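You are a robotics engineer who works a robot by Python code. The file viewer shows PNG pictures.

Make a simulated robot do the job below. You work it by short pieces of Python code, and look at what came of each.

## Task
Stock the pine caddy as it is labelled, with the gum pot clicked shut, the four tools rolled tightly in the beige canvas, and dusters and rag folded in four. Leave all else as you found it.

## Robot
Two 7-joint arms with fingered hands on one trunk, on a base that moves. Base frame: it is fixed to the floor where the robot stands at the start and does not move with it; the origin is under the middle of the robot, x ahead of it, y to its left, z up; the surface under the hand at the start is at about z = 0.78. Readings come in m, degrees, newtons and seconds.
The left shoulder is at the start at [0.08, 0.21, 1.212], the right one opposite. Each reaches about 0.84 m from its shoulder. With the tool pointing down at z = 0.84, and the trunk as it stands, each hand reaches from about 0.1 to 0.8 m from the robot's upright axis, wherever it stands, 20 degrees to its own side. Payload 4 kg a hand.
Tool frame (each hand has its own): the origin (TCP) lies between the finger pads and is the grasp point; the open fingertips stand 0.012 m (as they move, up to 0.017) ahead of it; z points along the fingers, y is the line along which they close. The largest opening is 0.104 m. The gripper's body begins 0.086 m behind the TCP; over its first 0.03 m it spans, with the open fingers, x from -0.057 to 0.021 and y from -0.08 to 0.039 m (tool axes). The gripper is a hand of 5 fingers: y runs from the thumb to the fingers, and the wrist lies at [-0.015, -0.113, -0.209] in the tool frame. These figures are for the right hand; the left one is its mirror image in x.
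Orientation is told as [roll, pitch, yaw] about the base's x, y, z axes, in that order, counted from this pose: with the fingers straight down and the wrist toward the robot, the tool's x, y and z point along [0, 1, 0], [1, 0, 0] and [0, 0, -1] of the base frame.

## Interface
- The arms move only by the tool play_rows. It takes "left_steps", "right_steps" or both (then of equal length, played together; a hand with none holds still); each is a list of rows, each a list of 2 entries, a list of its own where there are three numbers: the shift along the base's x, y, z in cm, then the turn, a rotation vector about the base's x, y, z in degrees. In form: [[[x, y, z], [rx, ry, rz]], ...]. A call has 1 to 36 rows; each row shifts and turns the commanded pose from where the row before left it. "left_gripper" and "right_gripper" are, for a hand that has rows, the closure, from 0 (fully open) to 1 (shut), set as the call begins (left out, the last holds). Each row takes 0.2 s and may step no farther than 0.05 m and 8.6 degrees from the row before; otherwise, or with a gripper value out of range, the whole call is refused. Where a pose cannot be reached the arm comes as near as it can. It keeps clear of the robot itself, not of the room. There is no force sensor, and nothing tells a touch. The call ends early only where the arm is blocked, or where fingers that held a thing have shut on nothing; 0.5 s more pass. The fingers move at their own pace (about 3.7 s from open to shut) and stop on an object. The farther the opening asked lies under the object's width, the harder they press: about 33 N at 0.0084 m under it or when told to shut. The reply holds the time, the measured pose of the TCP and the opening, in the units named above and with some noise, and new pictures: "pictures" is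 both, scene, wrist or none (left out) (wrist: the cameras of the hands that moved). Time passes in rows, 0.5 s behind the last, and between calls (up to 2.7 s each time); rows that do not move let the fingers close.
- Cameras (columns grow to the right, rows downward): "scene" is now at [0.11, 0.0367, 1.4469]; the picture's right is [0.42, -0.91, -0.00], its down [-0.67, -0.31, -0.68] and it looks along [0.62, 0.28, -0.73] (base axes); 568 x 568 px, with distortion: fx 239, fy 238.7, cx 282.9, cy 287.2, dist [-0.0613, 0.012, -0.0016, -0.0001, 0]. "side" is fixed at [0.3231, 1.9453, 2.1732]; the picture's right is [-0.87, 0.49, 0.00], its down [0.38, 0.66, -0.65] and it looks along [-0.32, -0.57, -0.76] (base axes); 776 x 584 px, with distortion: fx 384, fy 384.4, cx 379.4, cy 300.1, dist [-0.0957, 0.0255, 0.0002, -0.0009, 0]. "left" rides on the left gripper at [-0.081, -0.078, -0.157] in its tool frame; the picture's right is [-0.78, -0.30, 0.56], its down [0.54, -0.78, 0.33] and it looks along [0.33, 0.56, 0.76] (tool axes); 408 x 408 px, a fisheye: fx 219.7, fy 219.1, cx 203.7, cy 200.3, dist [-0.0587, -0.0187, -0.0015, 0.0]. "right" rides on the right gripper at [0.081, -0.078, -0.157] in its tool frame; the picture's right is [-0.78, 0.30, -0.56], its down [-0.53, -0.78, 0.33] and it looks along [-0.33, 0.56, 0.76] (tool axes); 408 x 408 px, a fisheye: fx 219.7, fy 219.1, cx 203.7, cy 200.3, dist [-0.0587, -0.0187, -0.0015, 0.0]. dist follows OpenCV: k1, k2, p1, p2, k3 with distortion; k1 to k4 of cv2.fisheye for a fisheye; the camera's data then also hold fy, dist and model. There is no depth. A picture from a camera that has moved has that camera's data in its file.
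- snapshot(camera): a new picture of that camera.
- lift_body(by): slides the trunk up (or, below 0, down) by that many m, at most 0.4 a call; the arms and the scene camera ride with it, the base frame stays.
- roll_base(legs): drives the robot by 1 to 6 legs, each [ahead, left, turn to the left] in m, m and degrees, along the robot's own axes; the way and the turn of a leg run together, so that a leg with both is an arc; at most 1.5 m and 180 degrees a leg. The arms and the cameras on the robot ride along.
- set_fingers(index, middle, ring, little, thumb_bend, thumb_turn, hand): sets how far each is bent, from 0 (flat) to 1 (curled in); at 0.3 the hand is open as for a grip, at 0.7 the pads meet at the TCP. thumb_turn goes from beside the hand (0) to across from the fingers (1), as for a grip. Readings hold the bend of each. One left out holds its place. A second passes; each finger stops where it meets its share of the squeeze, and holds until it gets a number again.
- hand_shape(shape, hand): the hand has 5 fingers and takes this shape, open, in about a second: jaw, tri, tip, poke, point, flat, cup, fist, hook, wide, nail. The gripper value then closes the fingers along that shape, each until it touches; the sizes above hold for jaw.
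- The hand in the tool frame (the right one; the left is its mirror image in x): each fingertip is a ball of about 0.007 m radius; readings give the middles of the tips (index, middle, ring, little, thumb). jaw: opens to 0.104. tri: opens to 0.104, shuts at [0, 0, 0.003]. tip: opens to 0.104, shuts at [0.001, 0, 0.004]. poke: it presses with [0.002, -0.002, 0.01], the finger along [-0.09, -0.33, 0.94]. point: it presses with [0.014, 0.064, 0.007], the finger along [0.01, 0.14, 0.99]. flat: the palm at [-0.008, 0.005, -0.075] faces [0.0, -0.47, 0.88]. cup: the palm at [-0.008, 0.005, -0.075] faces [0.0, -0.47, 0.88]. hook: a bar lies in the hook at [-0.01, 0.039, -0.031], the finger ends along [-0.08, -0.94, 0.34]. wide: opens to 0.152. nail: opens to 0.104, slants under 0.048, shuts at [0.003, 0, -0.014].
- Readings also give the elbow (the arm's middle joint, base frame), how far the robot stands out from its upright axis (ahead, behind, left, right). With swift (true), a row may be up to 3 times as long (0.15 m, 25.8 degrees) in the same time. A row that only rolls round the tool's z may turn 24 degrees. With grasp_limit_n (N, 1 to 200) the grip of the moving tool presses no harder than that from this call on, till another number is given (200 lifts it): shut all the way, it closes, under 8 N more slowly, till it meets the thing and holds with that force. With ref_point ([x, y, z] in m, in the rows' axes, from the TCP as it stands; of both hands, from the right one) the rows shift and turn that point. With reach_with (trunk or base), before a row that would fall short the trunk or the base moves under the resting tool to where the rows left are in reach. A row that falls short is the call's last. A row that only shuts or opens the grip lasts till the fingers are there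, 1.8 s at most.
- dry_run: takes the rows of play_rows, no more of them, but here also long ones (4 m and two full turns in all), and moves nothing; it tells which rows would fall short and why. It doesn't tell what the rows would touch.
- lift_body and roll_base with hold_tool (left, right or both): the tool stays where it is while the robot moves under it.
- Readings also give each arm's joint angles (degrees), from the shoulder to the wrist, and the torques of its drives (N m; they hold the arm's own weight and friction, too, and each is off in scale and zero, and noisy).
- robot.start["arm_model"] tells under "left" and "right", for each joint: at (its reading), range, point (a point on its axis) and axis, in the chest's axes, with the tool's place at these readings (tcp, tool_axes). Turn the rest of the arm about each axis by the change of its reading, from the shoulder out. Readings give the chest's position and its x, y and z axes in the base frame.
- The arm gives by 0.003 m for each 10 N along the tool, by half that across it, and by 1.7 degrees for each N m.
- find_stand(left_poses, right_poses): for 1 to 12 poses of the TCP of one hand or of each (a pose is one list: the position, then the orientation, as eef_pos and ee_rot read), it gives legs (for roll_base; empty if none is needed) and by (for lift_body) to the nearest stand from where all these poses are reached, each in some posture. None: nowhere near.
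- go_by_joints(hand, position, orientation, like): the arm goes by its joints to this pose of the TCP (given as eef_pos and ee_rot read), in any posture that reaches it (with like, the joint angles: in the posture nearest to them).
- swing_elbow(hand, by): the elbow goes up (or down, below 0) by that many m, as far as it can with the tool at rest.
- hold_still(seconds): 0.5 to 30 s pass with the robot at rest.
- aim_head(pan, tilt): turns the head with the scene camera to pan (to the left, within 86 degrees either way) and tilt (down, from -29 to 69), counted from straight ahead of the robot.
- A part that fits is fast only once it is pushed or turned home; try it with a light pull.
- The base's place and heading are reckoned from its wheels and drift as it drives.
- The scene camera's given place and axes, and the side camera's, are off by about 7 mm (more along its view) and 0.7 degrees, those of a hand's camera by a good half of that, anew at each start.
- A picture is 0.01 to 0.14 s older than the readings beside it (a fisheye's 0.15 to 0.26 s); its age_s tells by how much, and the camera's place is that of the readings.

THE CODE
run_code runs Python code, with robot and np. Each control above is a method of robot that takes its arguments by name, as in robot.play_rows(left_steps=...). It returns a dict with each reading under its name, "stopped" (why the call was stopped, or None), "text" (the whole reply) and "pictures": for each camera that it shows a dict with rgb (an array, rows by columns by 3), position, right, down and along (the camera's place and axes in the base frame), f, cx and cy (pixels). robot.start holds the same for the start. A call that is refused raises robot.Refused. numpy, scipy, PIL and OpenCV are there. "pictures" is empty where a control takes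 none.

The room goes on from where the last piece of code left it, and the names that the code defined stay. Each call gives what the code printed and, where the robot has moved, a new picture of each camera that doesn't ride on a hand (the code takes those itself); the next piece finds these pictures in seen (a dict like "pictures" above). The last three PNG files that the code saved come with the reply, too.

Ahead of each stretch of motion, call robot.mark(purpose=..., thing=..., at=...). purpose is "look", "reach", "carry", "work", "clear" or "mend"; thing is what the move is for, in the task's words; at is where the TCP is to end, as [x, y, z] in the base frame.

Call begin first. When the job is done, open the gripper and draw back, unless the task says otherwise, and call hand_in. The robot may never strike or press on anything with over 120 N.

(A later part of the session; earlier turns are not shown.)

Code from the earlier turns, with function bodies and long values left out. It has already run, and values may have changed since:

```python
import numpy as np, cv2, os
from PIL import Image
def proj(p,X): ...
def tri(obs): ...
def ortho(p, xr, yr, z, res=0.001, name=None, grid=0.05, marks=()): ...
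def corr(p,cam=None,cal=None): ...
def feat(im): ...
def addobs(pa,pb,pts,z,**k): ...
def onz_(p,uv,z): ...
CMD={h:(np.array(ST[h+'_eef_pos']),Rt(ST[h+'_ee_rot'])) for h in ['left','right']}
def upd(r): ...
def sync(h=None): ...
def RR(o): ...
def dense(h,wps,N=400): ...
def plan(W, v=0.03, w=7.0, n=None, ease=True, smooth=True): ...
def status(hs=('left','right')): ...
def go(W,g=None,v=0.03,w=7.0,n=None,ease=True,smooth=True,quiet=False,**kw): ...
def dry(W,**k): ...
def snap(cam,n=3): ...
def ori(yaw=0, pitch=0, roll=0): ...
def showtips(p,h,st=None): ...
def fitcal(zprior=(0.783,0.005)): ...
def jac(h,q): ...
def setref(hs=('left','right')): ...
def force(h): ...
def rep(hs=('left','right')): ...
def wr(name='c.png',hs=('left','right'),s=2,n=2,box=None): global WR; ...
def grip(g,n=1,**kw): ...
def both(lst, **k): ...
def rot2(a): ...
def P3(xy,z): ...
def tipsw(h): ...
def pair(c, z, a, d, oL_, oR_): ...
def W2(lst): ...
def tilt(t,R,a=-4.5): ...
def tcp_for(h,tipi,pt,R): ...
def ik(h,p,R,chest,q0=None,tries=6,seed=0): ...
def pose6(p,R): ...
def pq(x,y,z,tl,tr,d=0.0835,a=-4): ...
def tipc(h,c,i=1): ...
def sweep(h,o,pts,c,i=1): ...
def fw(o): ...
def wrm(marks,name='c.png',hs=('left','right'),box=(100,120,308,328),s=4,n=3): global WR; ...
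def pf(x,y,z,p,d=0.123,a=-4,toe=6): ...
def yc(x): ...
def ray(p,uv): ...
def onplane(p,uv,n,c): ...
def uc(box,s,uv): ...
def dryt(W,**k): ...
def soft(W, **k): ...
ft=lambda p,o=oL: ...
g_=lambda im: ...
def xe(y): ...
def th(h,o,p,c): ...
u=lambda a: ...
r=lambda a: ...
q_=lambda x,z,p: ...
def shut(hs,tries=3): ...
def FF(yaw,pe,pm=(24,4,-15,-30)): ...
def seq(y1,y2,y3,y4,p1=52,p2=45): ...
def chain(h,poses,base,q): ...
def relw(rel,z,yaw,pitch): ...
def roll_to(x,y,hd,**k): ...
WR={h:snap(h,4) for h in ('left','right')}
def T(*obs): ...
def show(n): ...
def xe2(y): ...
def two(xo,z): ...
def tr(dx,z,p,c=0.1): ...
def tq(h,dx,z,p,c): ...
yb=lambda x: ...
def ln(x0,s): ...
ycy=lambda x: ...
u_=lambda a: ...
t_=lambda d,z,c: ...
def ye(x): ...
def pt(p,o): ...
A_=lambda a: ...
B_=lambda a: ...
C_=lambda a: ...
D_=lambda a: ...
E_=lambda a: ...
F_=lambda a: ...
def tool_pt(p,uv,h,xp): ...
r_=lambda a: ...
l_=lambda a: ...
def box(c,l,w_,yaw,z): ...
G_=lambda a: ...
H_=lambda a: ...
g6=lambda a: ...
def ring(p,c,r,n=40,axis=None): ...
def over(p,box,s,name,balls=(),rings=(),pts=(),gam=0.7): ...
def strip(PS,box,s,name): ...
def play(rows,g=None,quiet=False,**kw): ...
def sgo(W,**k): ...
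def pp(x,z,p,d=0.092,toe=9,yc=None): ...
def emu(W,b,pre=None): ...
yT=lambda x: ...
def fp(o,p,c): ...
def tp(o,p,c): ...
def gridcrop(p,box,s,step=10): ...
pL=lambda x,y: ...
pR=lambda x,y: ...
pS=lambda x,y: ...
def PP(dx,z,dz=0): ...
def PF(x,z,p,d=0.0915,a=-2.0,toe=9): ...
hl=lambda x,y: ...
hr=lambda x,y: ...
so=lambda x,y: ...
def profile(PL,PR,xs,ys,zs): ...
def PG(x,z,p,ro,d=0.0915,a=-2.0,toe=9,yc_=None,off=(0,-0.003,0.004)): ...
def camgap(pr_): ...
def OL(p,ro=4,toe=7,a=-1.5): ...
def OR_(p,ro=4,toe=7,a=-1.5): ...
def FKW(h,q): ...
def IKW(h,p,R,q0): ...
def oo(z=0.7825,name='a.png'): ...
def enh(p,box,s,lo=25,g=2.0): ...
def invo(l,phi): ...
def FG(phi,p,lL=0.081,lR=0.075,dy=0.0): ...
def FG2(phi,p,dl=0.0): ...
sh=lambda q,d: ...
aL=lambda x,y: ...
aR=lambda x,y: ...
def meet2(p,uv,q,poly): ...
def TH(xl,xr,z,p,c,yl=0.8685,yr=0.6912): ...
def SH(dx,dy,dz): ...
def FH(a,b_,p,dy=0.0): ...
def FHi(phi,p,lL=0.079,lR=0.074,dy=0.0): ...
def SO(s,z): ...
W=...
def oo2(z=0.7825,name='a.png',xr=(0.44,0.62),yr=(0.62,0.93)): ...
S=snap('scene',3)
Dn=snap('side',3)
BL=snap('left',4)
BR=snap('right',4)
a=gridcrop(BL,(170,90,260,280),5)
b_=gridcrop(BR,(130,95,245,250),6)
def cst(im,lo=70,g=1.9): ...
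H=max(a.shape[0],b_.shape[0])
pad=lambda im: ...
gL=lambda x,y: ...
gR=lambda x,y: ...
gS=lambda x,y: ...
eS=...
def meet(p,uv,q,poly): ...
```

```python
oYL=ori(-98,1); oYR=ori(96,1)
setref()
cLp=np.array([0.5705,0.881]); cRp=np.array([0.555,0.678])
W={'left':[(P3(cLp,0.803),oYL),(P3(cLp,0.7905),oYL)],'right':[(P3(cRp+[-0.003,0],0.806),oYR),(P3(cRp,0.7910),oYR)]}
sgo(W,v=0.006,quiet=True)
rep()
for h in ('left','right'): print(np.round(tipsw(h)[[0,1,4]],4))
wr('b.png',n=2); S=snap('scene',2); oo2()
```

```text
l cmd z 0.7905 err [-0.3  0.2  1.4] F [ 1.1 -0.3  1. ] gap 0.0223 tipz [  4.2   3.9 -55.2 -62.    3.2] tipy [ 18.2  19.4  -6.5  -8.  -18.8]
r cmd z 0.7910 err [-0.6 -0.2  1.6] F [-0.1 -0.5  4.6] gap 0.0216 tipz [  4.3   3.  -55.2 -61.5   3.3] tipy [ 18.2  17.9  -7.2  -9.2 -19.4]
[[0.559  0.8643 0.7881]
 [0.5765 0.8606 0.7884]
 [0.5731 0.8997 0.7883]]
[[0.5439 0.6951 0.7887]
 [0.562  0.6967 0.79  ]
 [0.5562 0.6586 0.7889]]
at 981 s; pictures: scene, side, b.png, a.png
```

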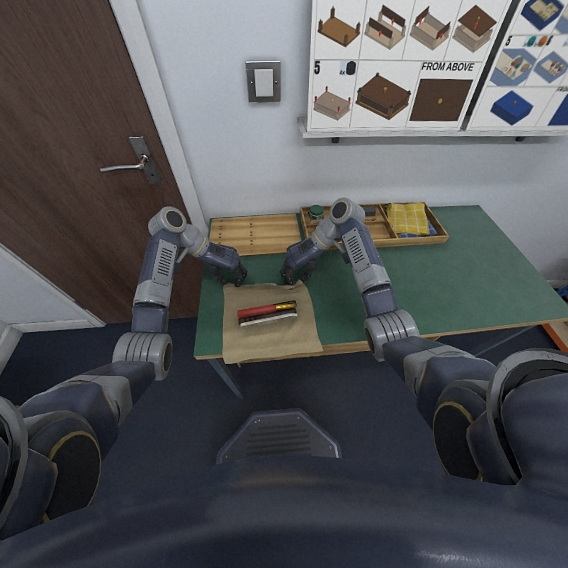

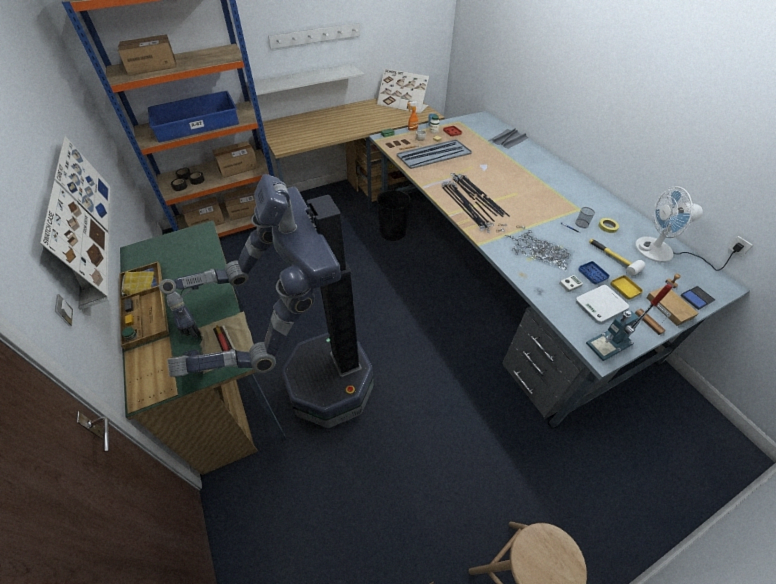

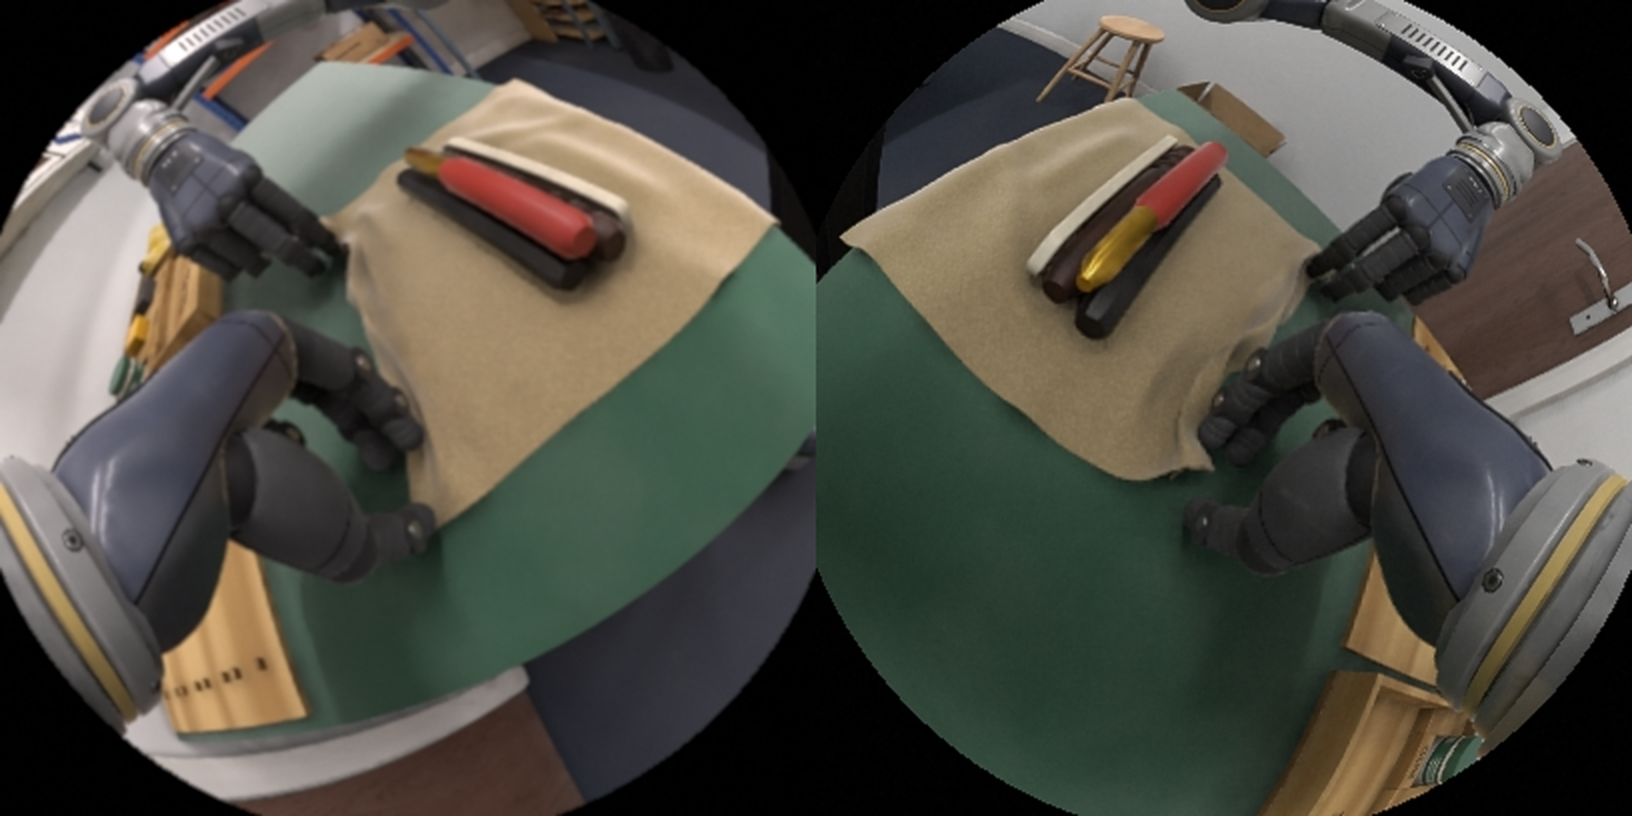

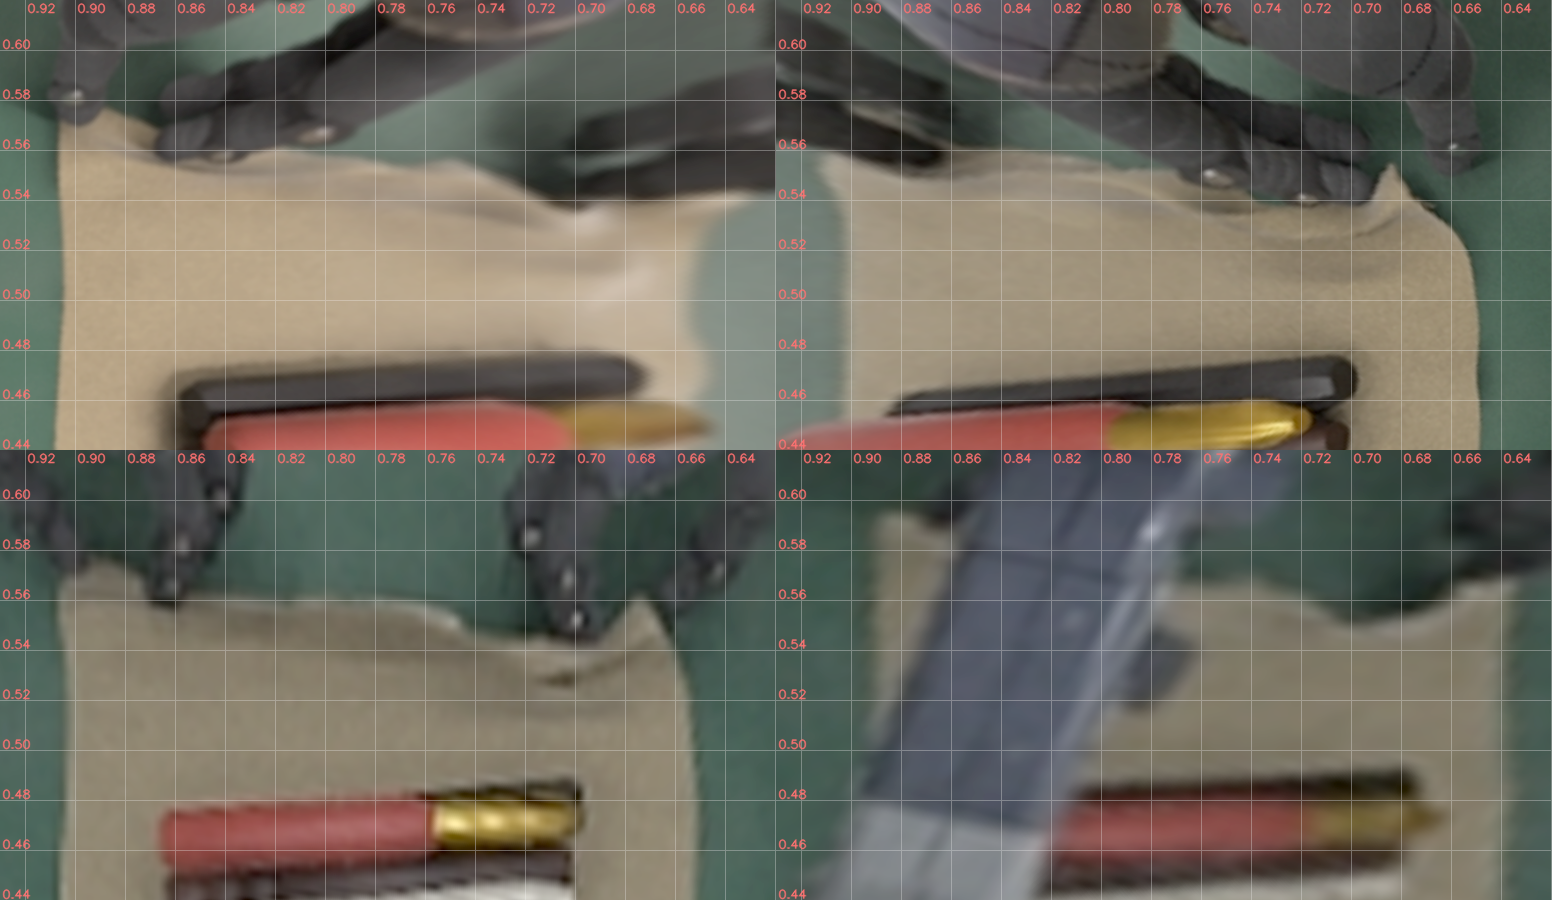

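```python
oYR2=ori(82,1)
yL_=oYL[:,1]*np.array([1,1,0])
W={'left':[(P3(cLp+0.004*yL_[:2],0.7895),oYL),(P3(cLp+0.010*yL_[:2],0.7898),oYL)],
   'right':[((0.550,0.680,0.7918),oYR2),((0.5505,0.686,0.7922),oYR2)]}
soft(W,g={'left':1.0,'right':1.0},n=4,ease=False,quiet=True)
rep()
for h in ('left','right'): print(np.round(tipsw(h)[[0,1,4]],4))
B10={h:snap(h,1) for h in ('left','right')}
l0,r0_=CMD['left'],CMD['right']
soft({'left':[(l0[0]+np.array([0,0,0.01]),l0[1]),(l0[0]+np.array([-0.006,0.002,0.028]),l0[1])],'right':[(r0_[0]+np.array([0,0,0.01]),r0_[1]),(r0_[0]+np.array([0,-0.004,0.026]),r0_[1])]},v=0.007,quiet=True)
rep()
wr('b.png',n=1); S=snap('scene',2); oo2()
strip([B10['left'],B10['right']],(120,160,290,320),4.5,'c.png')
```

```text
l cmd z 0.7898 err [1.2 1.3 2.9] F [1.  2.6 4.3] gap 0.0 tipz [  3.    3.8 -55.2 -62.    3.4] tipy [ 1.4  1.9 -6.5 -8.  -8.7]
r cmd z 0.7922 err [-0.2 -0.2  1.3] F [ 0.  -2.1  5.1] gap 0.0 tipz [  3.    4.1 -55.2 -61.5   3.7] tipy [ 0.7  1.  -7.2 -9.2 -8.6]
[[0.5614 0.8722 0.7897]
 [0.5787 0.8692 0.7889]
 [0.5712 0.881  0.7892]]
[[0.541  0.6878 0.7905]
 [0.558  0.6859 0.7894]
 [0.5493 0.6773 0.7896]]
l cmd z 0.8178 err [0.5 0.  0.1] F [ 0.3 -0.3 -2. ] gap 0.0 tipz [  4.5   2.9 -56.6 -64.2   2.8] tipy [ 5.2  0.9 -7.5 -8.  -2.2]
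r cmd z 0.8182 err [-0.3  0.5 -1.1] F [-0.2 -0.7  1.3] gap 0.0 tipz [  3.    3.7 -62.6 -69.2   3.8] tipy [ 4.1  2.5 -6.  -7.6 -4.6]
at 985 s; pictures: scene, side, b.png, a.png, c.png
```

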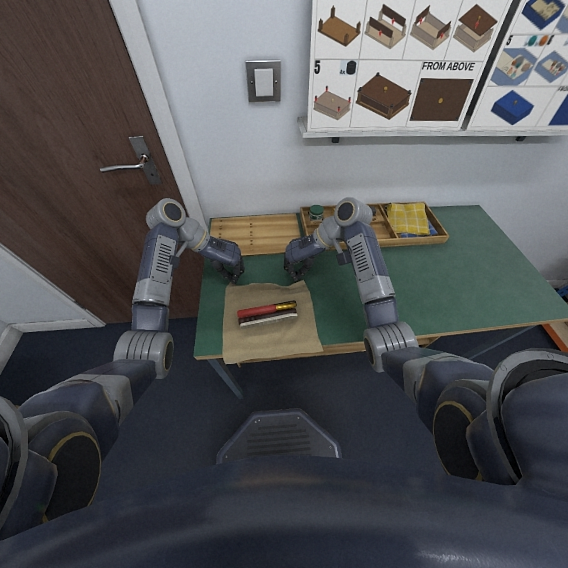

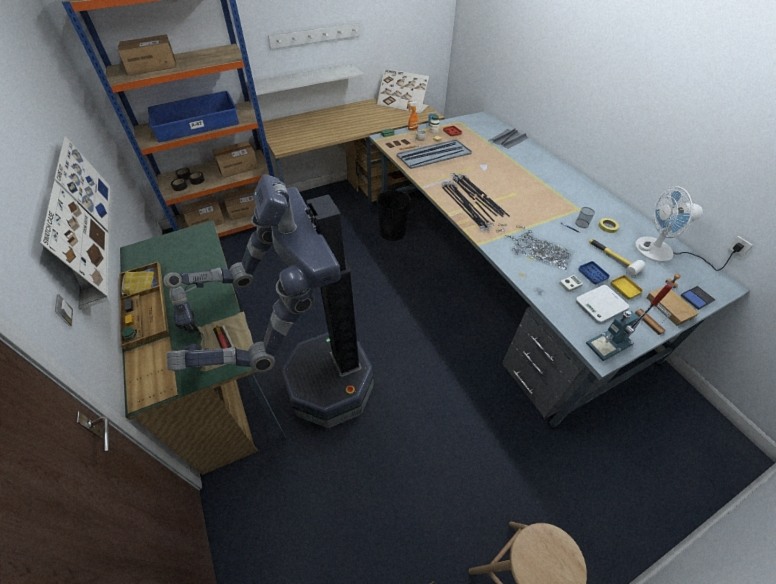

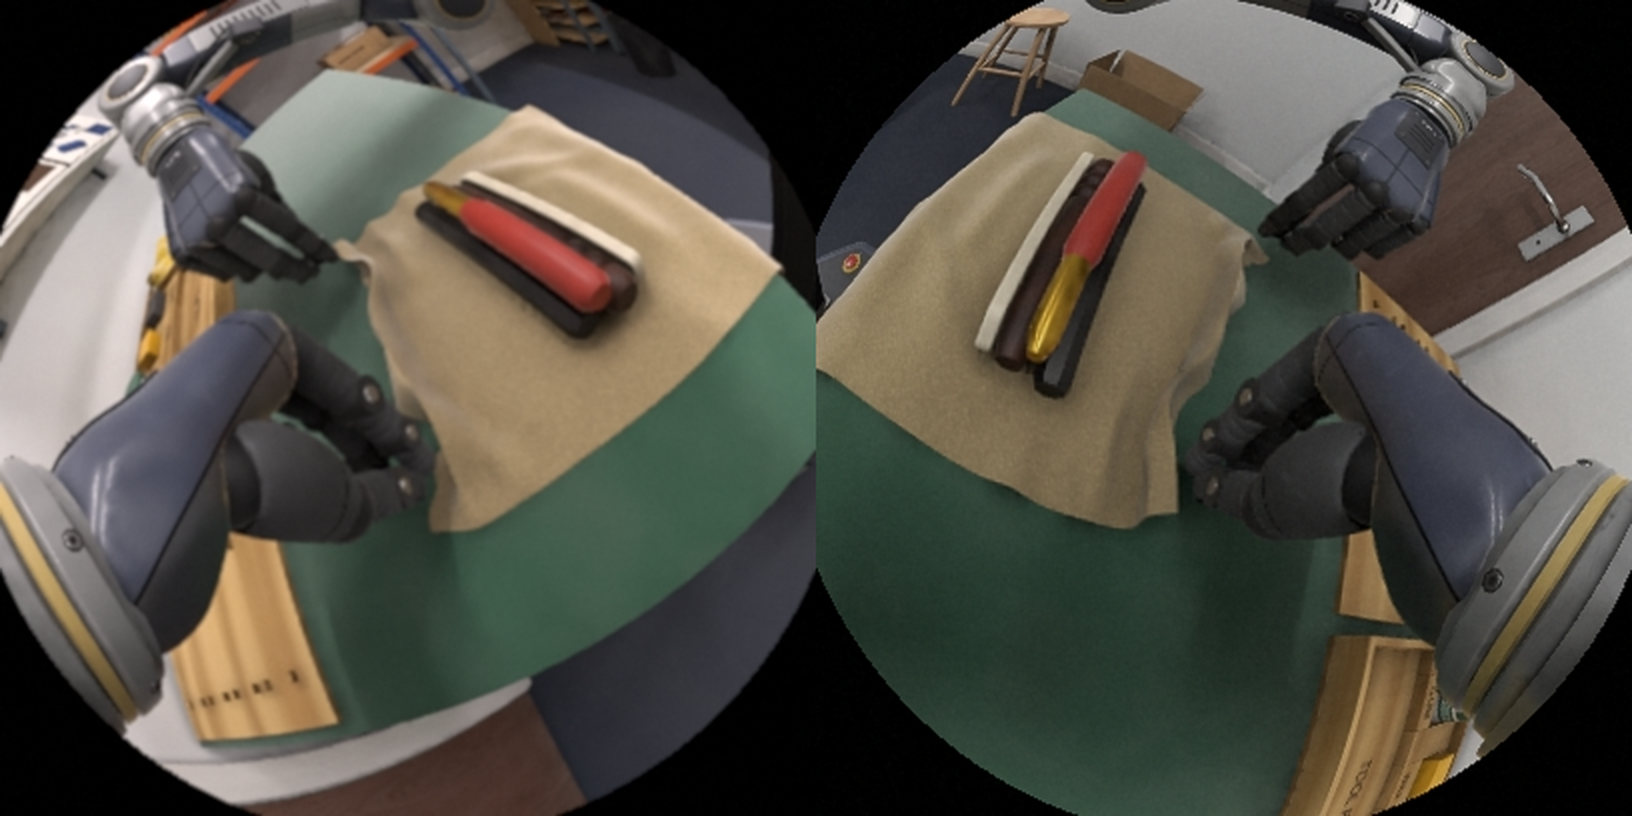

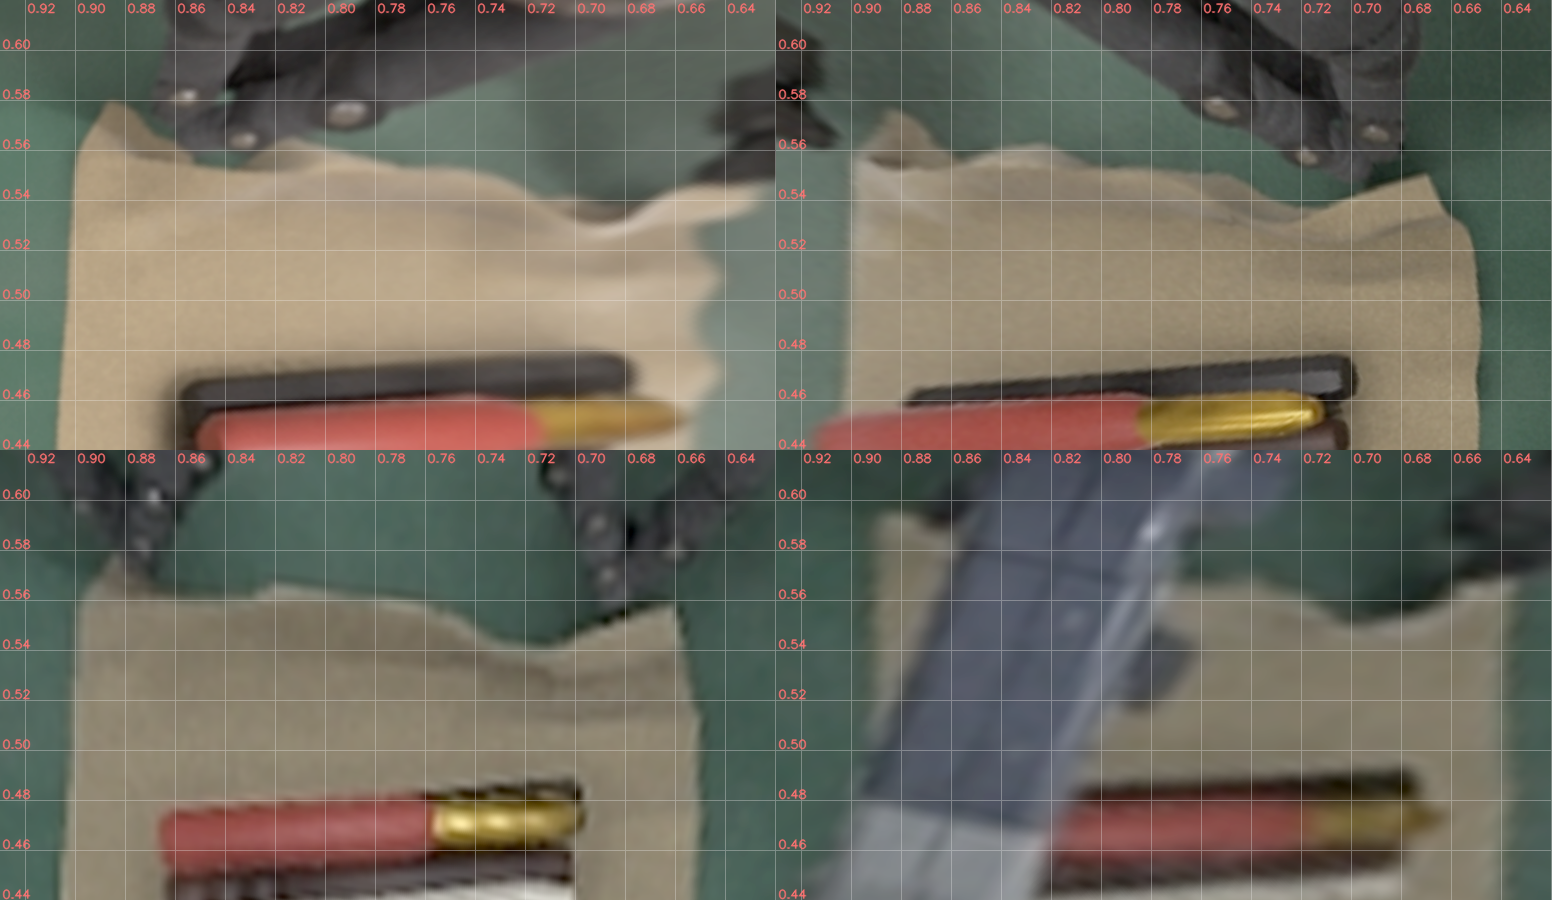

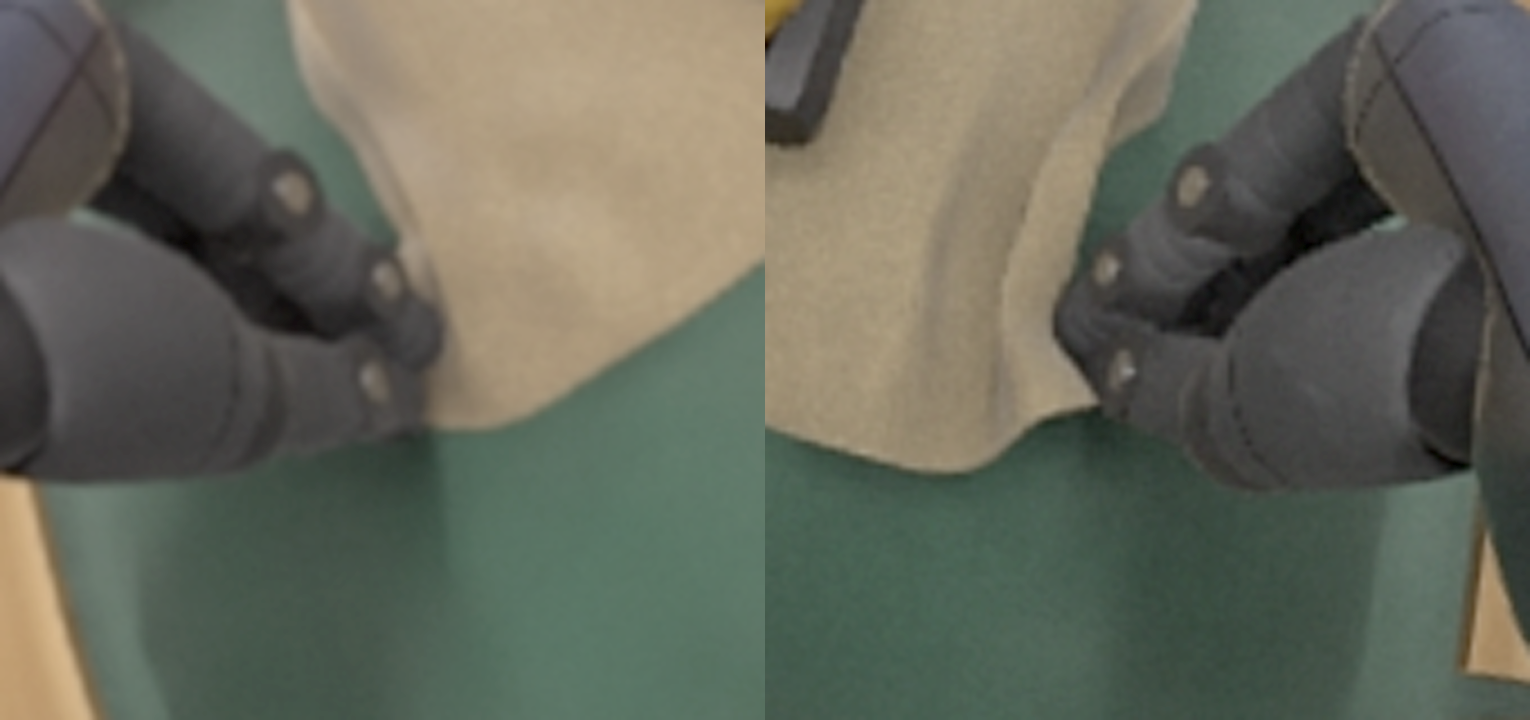

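```python
BL=snap('left',4); BR=snap('right',4); S=snap('scene',4); Dn=snap('side',6)
a=gridcrop(BL,(155,90,260,280),5); b_=gridcrop(BR,(120,105,245,275),5.5)
H=max(a.shape[0],b_.shape[0]); pad=lambda im:np.vstack([im,np.zeros((H-im.shape[0],im.shape[1],3),np.uint8)])
Image.fromarray(np.hstack([pad(cst(a,90,1.9)),pad(cst(b_,70,2.2))])).save('a.png')
Image.fromarray(cst(gridcrop(S,(215,262,320,312),14),70,2.2)).save('b.png')
Image.fromarray(cst(gridcrop(Dn,(175,310,235,380),12),70,2.2)).save('c.png')
```

```text
at 985 s; pictures: a.png, b.png, c.png
```

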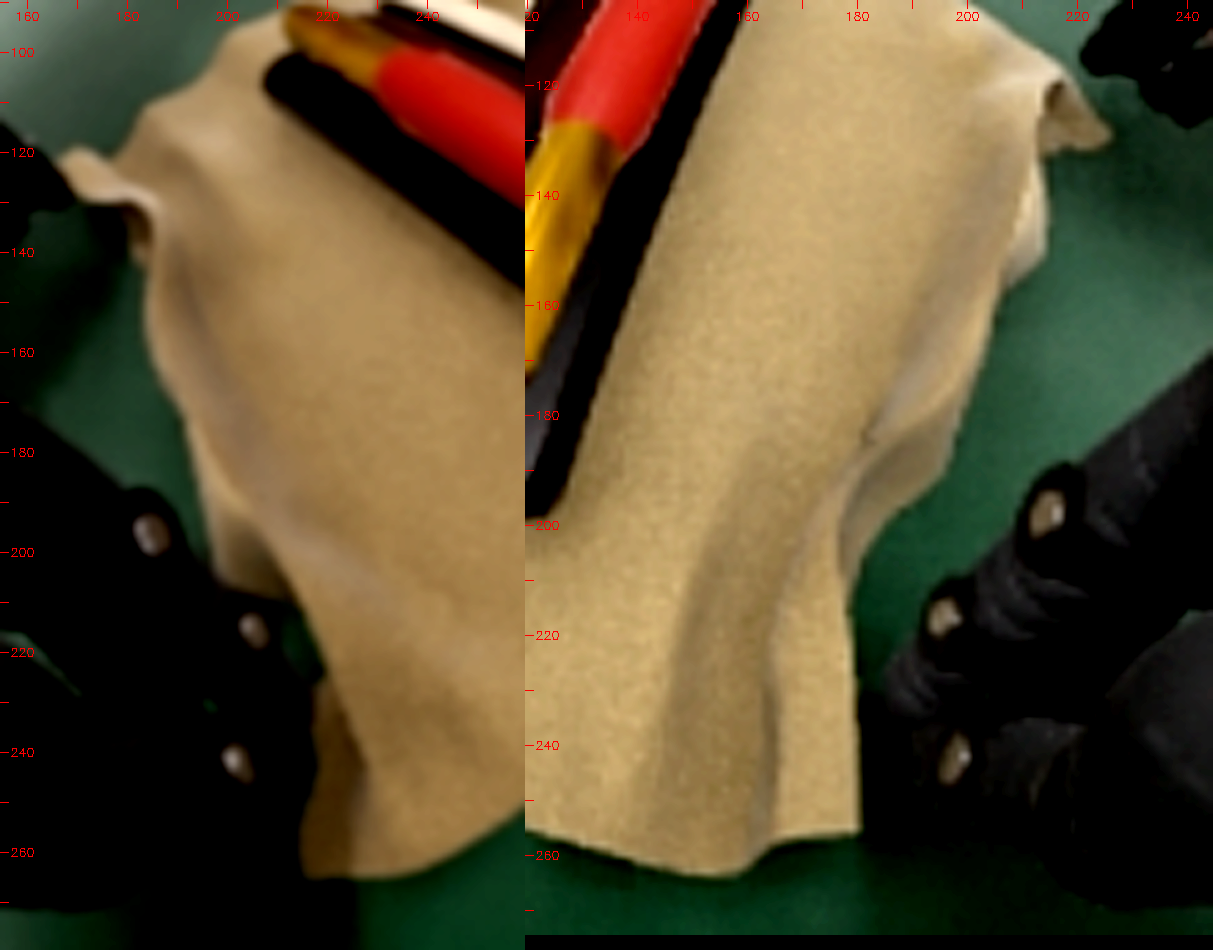

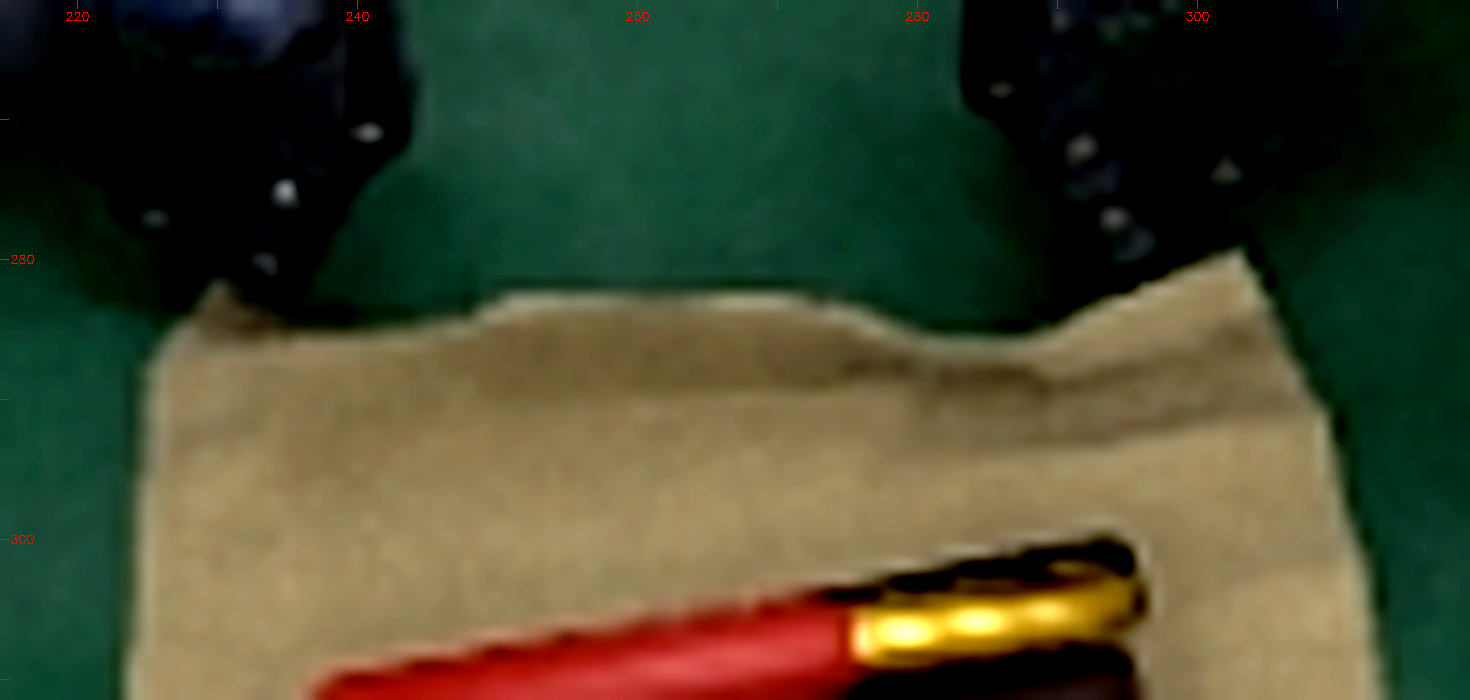

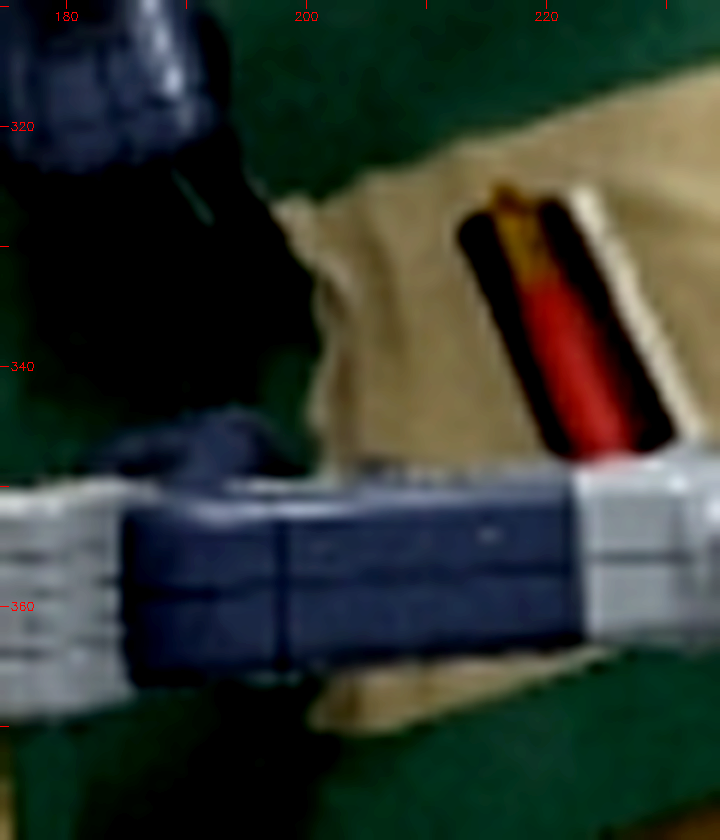

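```python
gL=lambda x,y:(155+x/5-0.5,90+y/5-0.5); gR=lambda x,y:(120+(x-525)/5.5-0.5,105+y/5.5-0.5); gD=lambda x,y:(175+x/12-0.5,310+y/12-0.5)
print('R corner',tri([(BR,gR(860,830)),(S,gS(1240,250))]),tri([(BR,gR(860,830)),(S,gS(1240,250)),(BL,gL(55,155))]))
print('L corner',tri([(BL,gL(305,875)),(S,gS(220,283)),(BR,gR(1112,135))]))
print('L crest end',tri([(BL,gL(385,876)),(S,gS(160,350)),(BR,gR(1060,75))]))
print('R side: valley',tri([(BR,gR(770,845)),(S,gS(1275,320))]),'crest',tri([(BR,gR(725,875)),(S,gS(1325,410))]))
eS=np.array([gS(*q) for q in [(160,345),(300,335),(400,328),(470,315),(520,294),(700,294),(800,296),(870,315),(920,338),(1000,340),(1050,332),(1130,292),(1240,250)]])
for q in [(860,800),(858,720),(855,660),(850,600),(840,530),(870,465),(920,425),(960,385)]: print('R',meet(BR,gR(*q),S,eS))
for q in [(365,770),(330,670),(290,570),(240,510),(195,440),(160,360),(150,280),(157,210),(130,190),(85,150)]: print('L',meet(BL,gL(*q),S,eS))
```

```text
R corner (array([0.5422, 0.6647, 0.8021]), [array([ 1.5, -0.2]), array([0.2, 0.4])]) (array([0.5397, 0.6645, 0.8053]), [array([ 0.8, -1.4]), array([0.5, 0.4]), array([-0.5,  0.5])])
L corner (array([0.5781, 0.8849, 0.7818]), [array([ 0.7, -1.3]), array([-0.4,  0. ]), array([0.6, 0.6])])
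L crest end (array([0.5603, 0.8965, 0.7829]), [array([ 3.8, -2. ]), array([-0.1,  0.2]), array([2.6, 0.9])])
R side: valley (array([0.5303, 0.659 , 0.7932]), [array([ 0.6, -0.1]), array([0.1, 0.2])]) crest (array([0.5243, 0.6515, 0.7757]), [array([-5.9,  1.5]), array([-1.2, -1.6])])
R (array([0.5329, 0.6642, 0.8163]), 0.0)
R (array([0.5279, 0.6746, 0.82  ]), 0.33)
R (array([0.525 , 0.6835, 0.82  ]), 0.34)
R (array([0.5332, 0.7073, 0.7921]), 0.43)
R (array([0.5212, 0.7095, 0.8089]), 0.51)
R (array([0.5235, 0.7244, 0.8083]), 0.01)
R (array([0.5329, 0.7412, 0.8034]), 0.01)
R (array([0.538 , 0.7527, 0.8056]), 0.0)
L (array([0.5542, 0.8805, 0.7932]), 0.0)
L (array([0.548 , 0.8636, 0.8008]), 0.0)
L (array([0.5431, 0.8445, 0.8065]), 0.0)
L (array([0.5455, 0.8251, 0.8065]), 0.0)
L (array([0.5458, 0.8031, 0.8076]), 0.0)
L (array([0.5446, 0.7709, 0.8034]), 0.0)
L (array([0.5359, 0.7455, 0.8037]), 0.0)
L (array([0.5226, 0.7364, 0.8117]), 0.12)
L (array([0.5265, 0.7084, 0.804 ]), 0.01)
L (array([0.5284, 0.6902, 0.8133]), 0.01)
at 985 s; pictures: none, as the robot has not moved
```

```python
l0,r0_=CMD['left'],CMD['right']
oPL=ori(-10,14,-2); oPR=ori(15,0,2)
cO=0.72
tL=tp(oPL,(0.5725,0.8835,0.805),cO)
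W={'left':[(l0[0]+np.array([0.008,0,0.010]),ori(-75,2)),(tL[0]+np.array([0,0,0.02]),ori(-35,10,-2)),tL],
   'right':[(r0_[0]+np.array([-0.004,0,0.012]),ori(62,1)),((0.534,0.681,0.832),ori(30,0,2)),((0.5315,0.6815,0.822),oPR)]}
robot.mark(purpose='mend',thing='beige canvas',at=[0.5315,0.6815,0.7965])
try: sgo(W,g={'left':cO,'right':cO},v=0.02,w=8,quiet=True)
except RuntimeError: print('stopped')
rep()
for h in ('left','right'): print(np.round(tipsw(h)[[0,1,4]],4))
wr('b.png',n=2); S=snap('scene',2); oo2(z=0.80)
```

```text
l cmd z 0.8132 err [ 0.9  0.2 -0.4] F [-2.3  0.1  1.9] gap 0.027 tipz [  4.1   4.8 -55.1 -62.1   3. ] tipy [ 21.7  21.6  -6.7  -8.8 -22.5]
r cmd z 0.8220 err [ 0.1 -0.1 -0.7] F [-4.3 -0.6  6.5] gap 0.0295 tipz [  4.4   3.7 -55.3 -61.6   2.8] tipy [ 21.2  21.7  -7.7  -7.7 -23.2]
[[0.6139 0.8675 0.8144]
 [0.6172 0.8849 0.8131]
 [0.5729 0.8834 0.8044]]
[[0.5499 0.6949 0.8172]
 [0.5549 0.6783 0.8172]
 [0.509  0.6761 0.8186]]
at 988 s; pictures: scene, side, b.png, a.png
```

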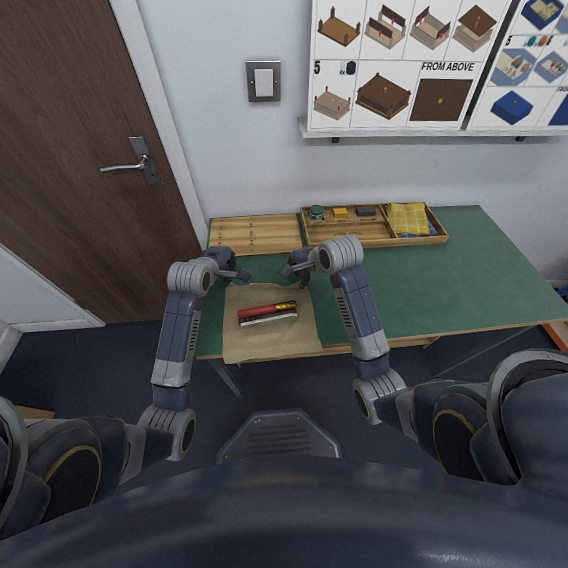

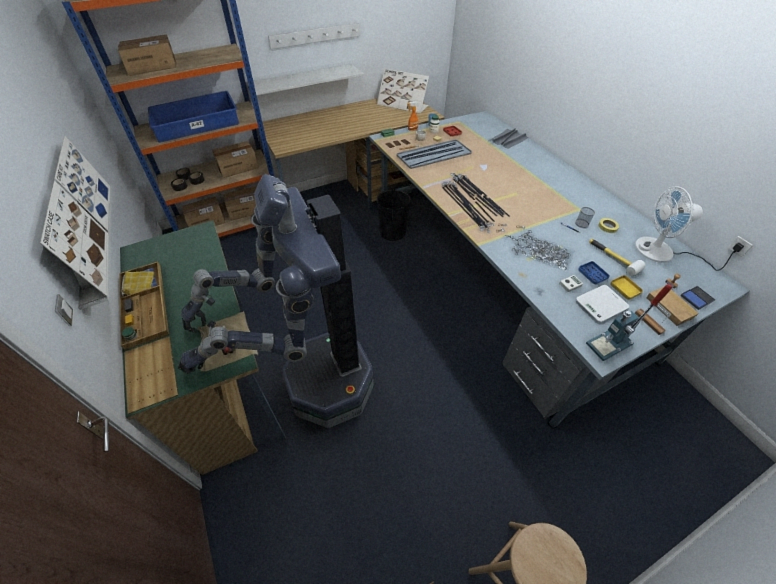

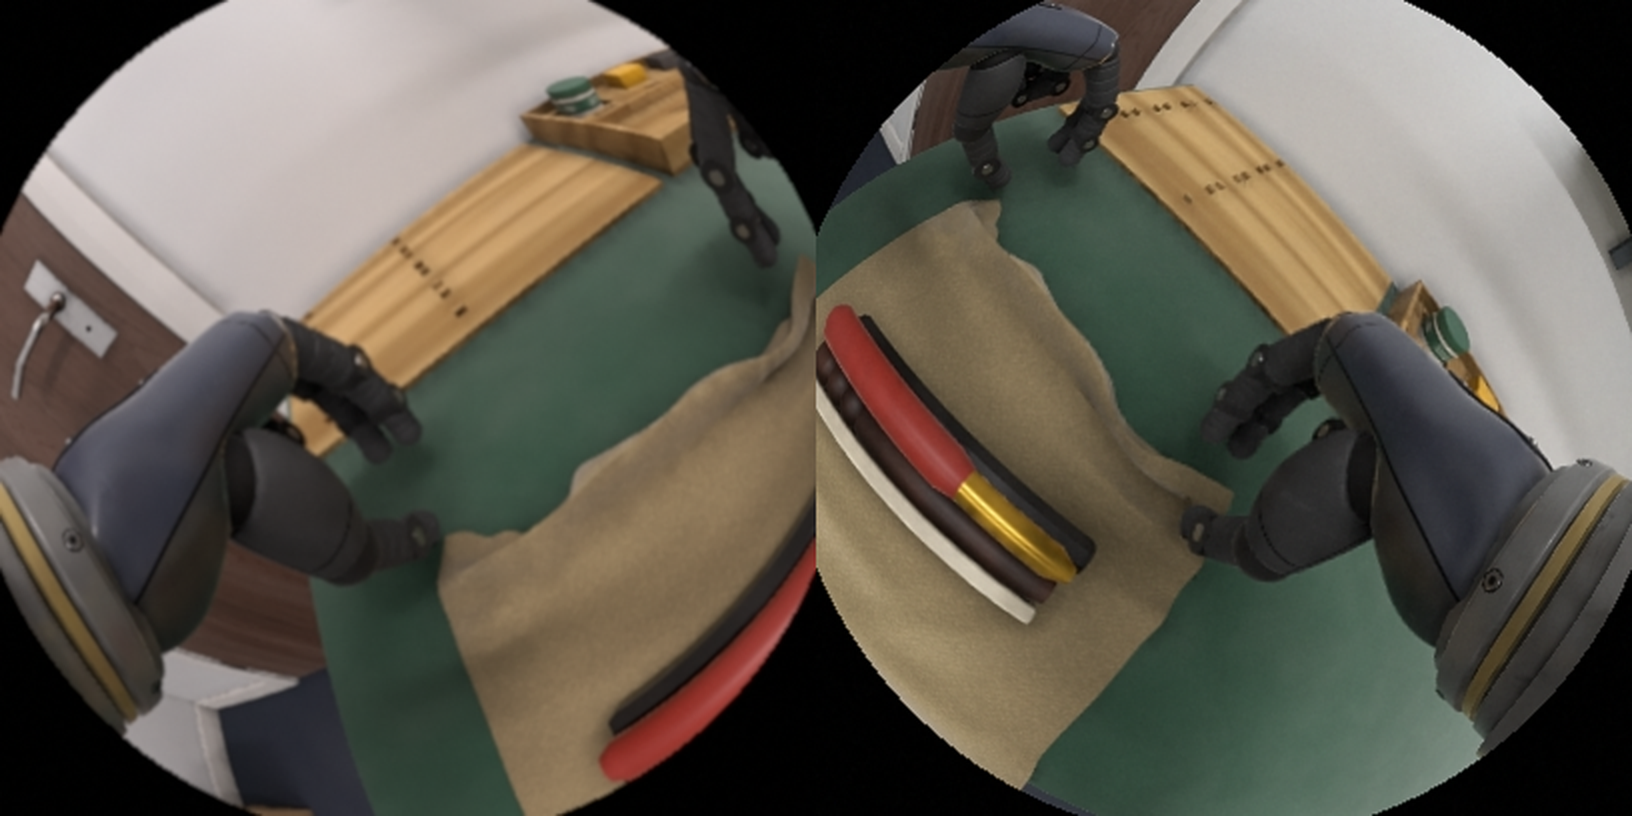

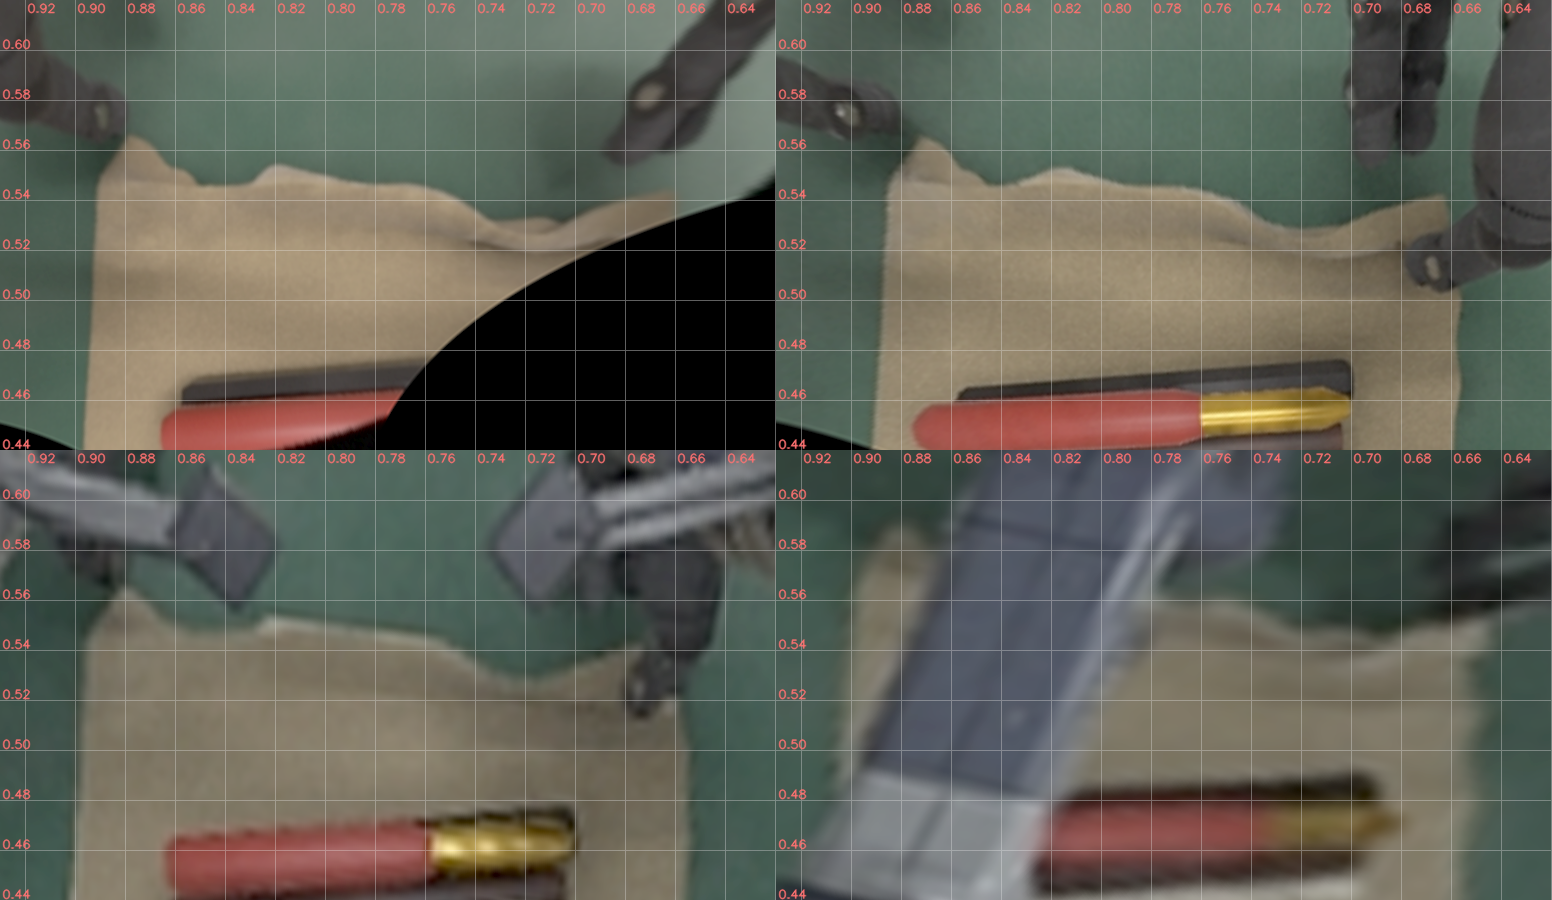

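```python
setref()
oPR=ori(15,-5,2)
W={'left':[tp(oPL,(0.5735,0.8838,0.795),cO),tp(oPL,(0.5735,0.8838,0.7868),cO)],
   'right':[((0.5345,0.6812,0.806),oPR),((0.5345,0.6812,0.7962),oPR)]}
sgo(W,v=0.007,quiet=True)
rep()
P0=snap('right',1)
soft({'right':[((0.5315,0.6805,0.7965),ori(15,-3,2)),((0.530,0.680,0.798),ori(15,0,2))]},g={'right':1.0},n=6,ease=False,quiet=True)
rep(('right',))
for h in ('left','right'): print(np.round(tipsw(h)[[0,1,4]],4))
wr('b.png',n=1)
strip([P0,WR['right']],(120,160,290,320),4.5,'c.png')
```

```text
l cmd z 0.7950 err [0.5 0.2 2.8] F [-1.  -0.2  3.7] gap 0.0274 tipz [  4.1   4.8 -55.1 -62.1   2.7] tipy [ 21.7  21.6  -6.7  -8.8 -21.9]
r cmd z 0.7962 err [-0.5  0.1 -0.1] F [ 0.1  0.3 -0.3] gap 0.0295 tipz [  4.4   3.7 -55.3 -61.6   2.8] tipy [ 21.2  21.7  -7.7  -7.7 -23.2]
r cmd z 0.7980 err [-0.8  0.  -0.7] F [-0.1  0.   0.8] gap 0.0 tipz [  4.2   6.9 -55.3 -61.6   5.2] tipy [ 2.   3.2 -7.7 -7.7 -9.5]
[[0.615  0.8682 0.7995]
 [0.6183 0.8857 0.7981]
 [0.5748 0.884  0.789 ]]
[[0.5285 0.6904 0.7935]
 [0.5344 0.673  0.7901]
 [0.5199 0.6778 0.7921]]
at 992 s; pictures: scene, side, b.png, c.png
```

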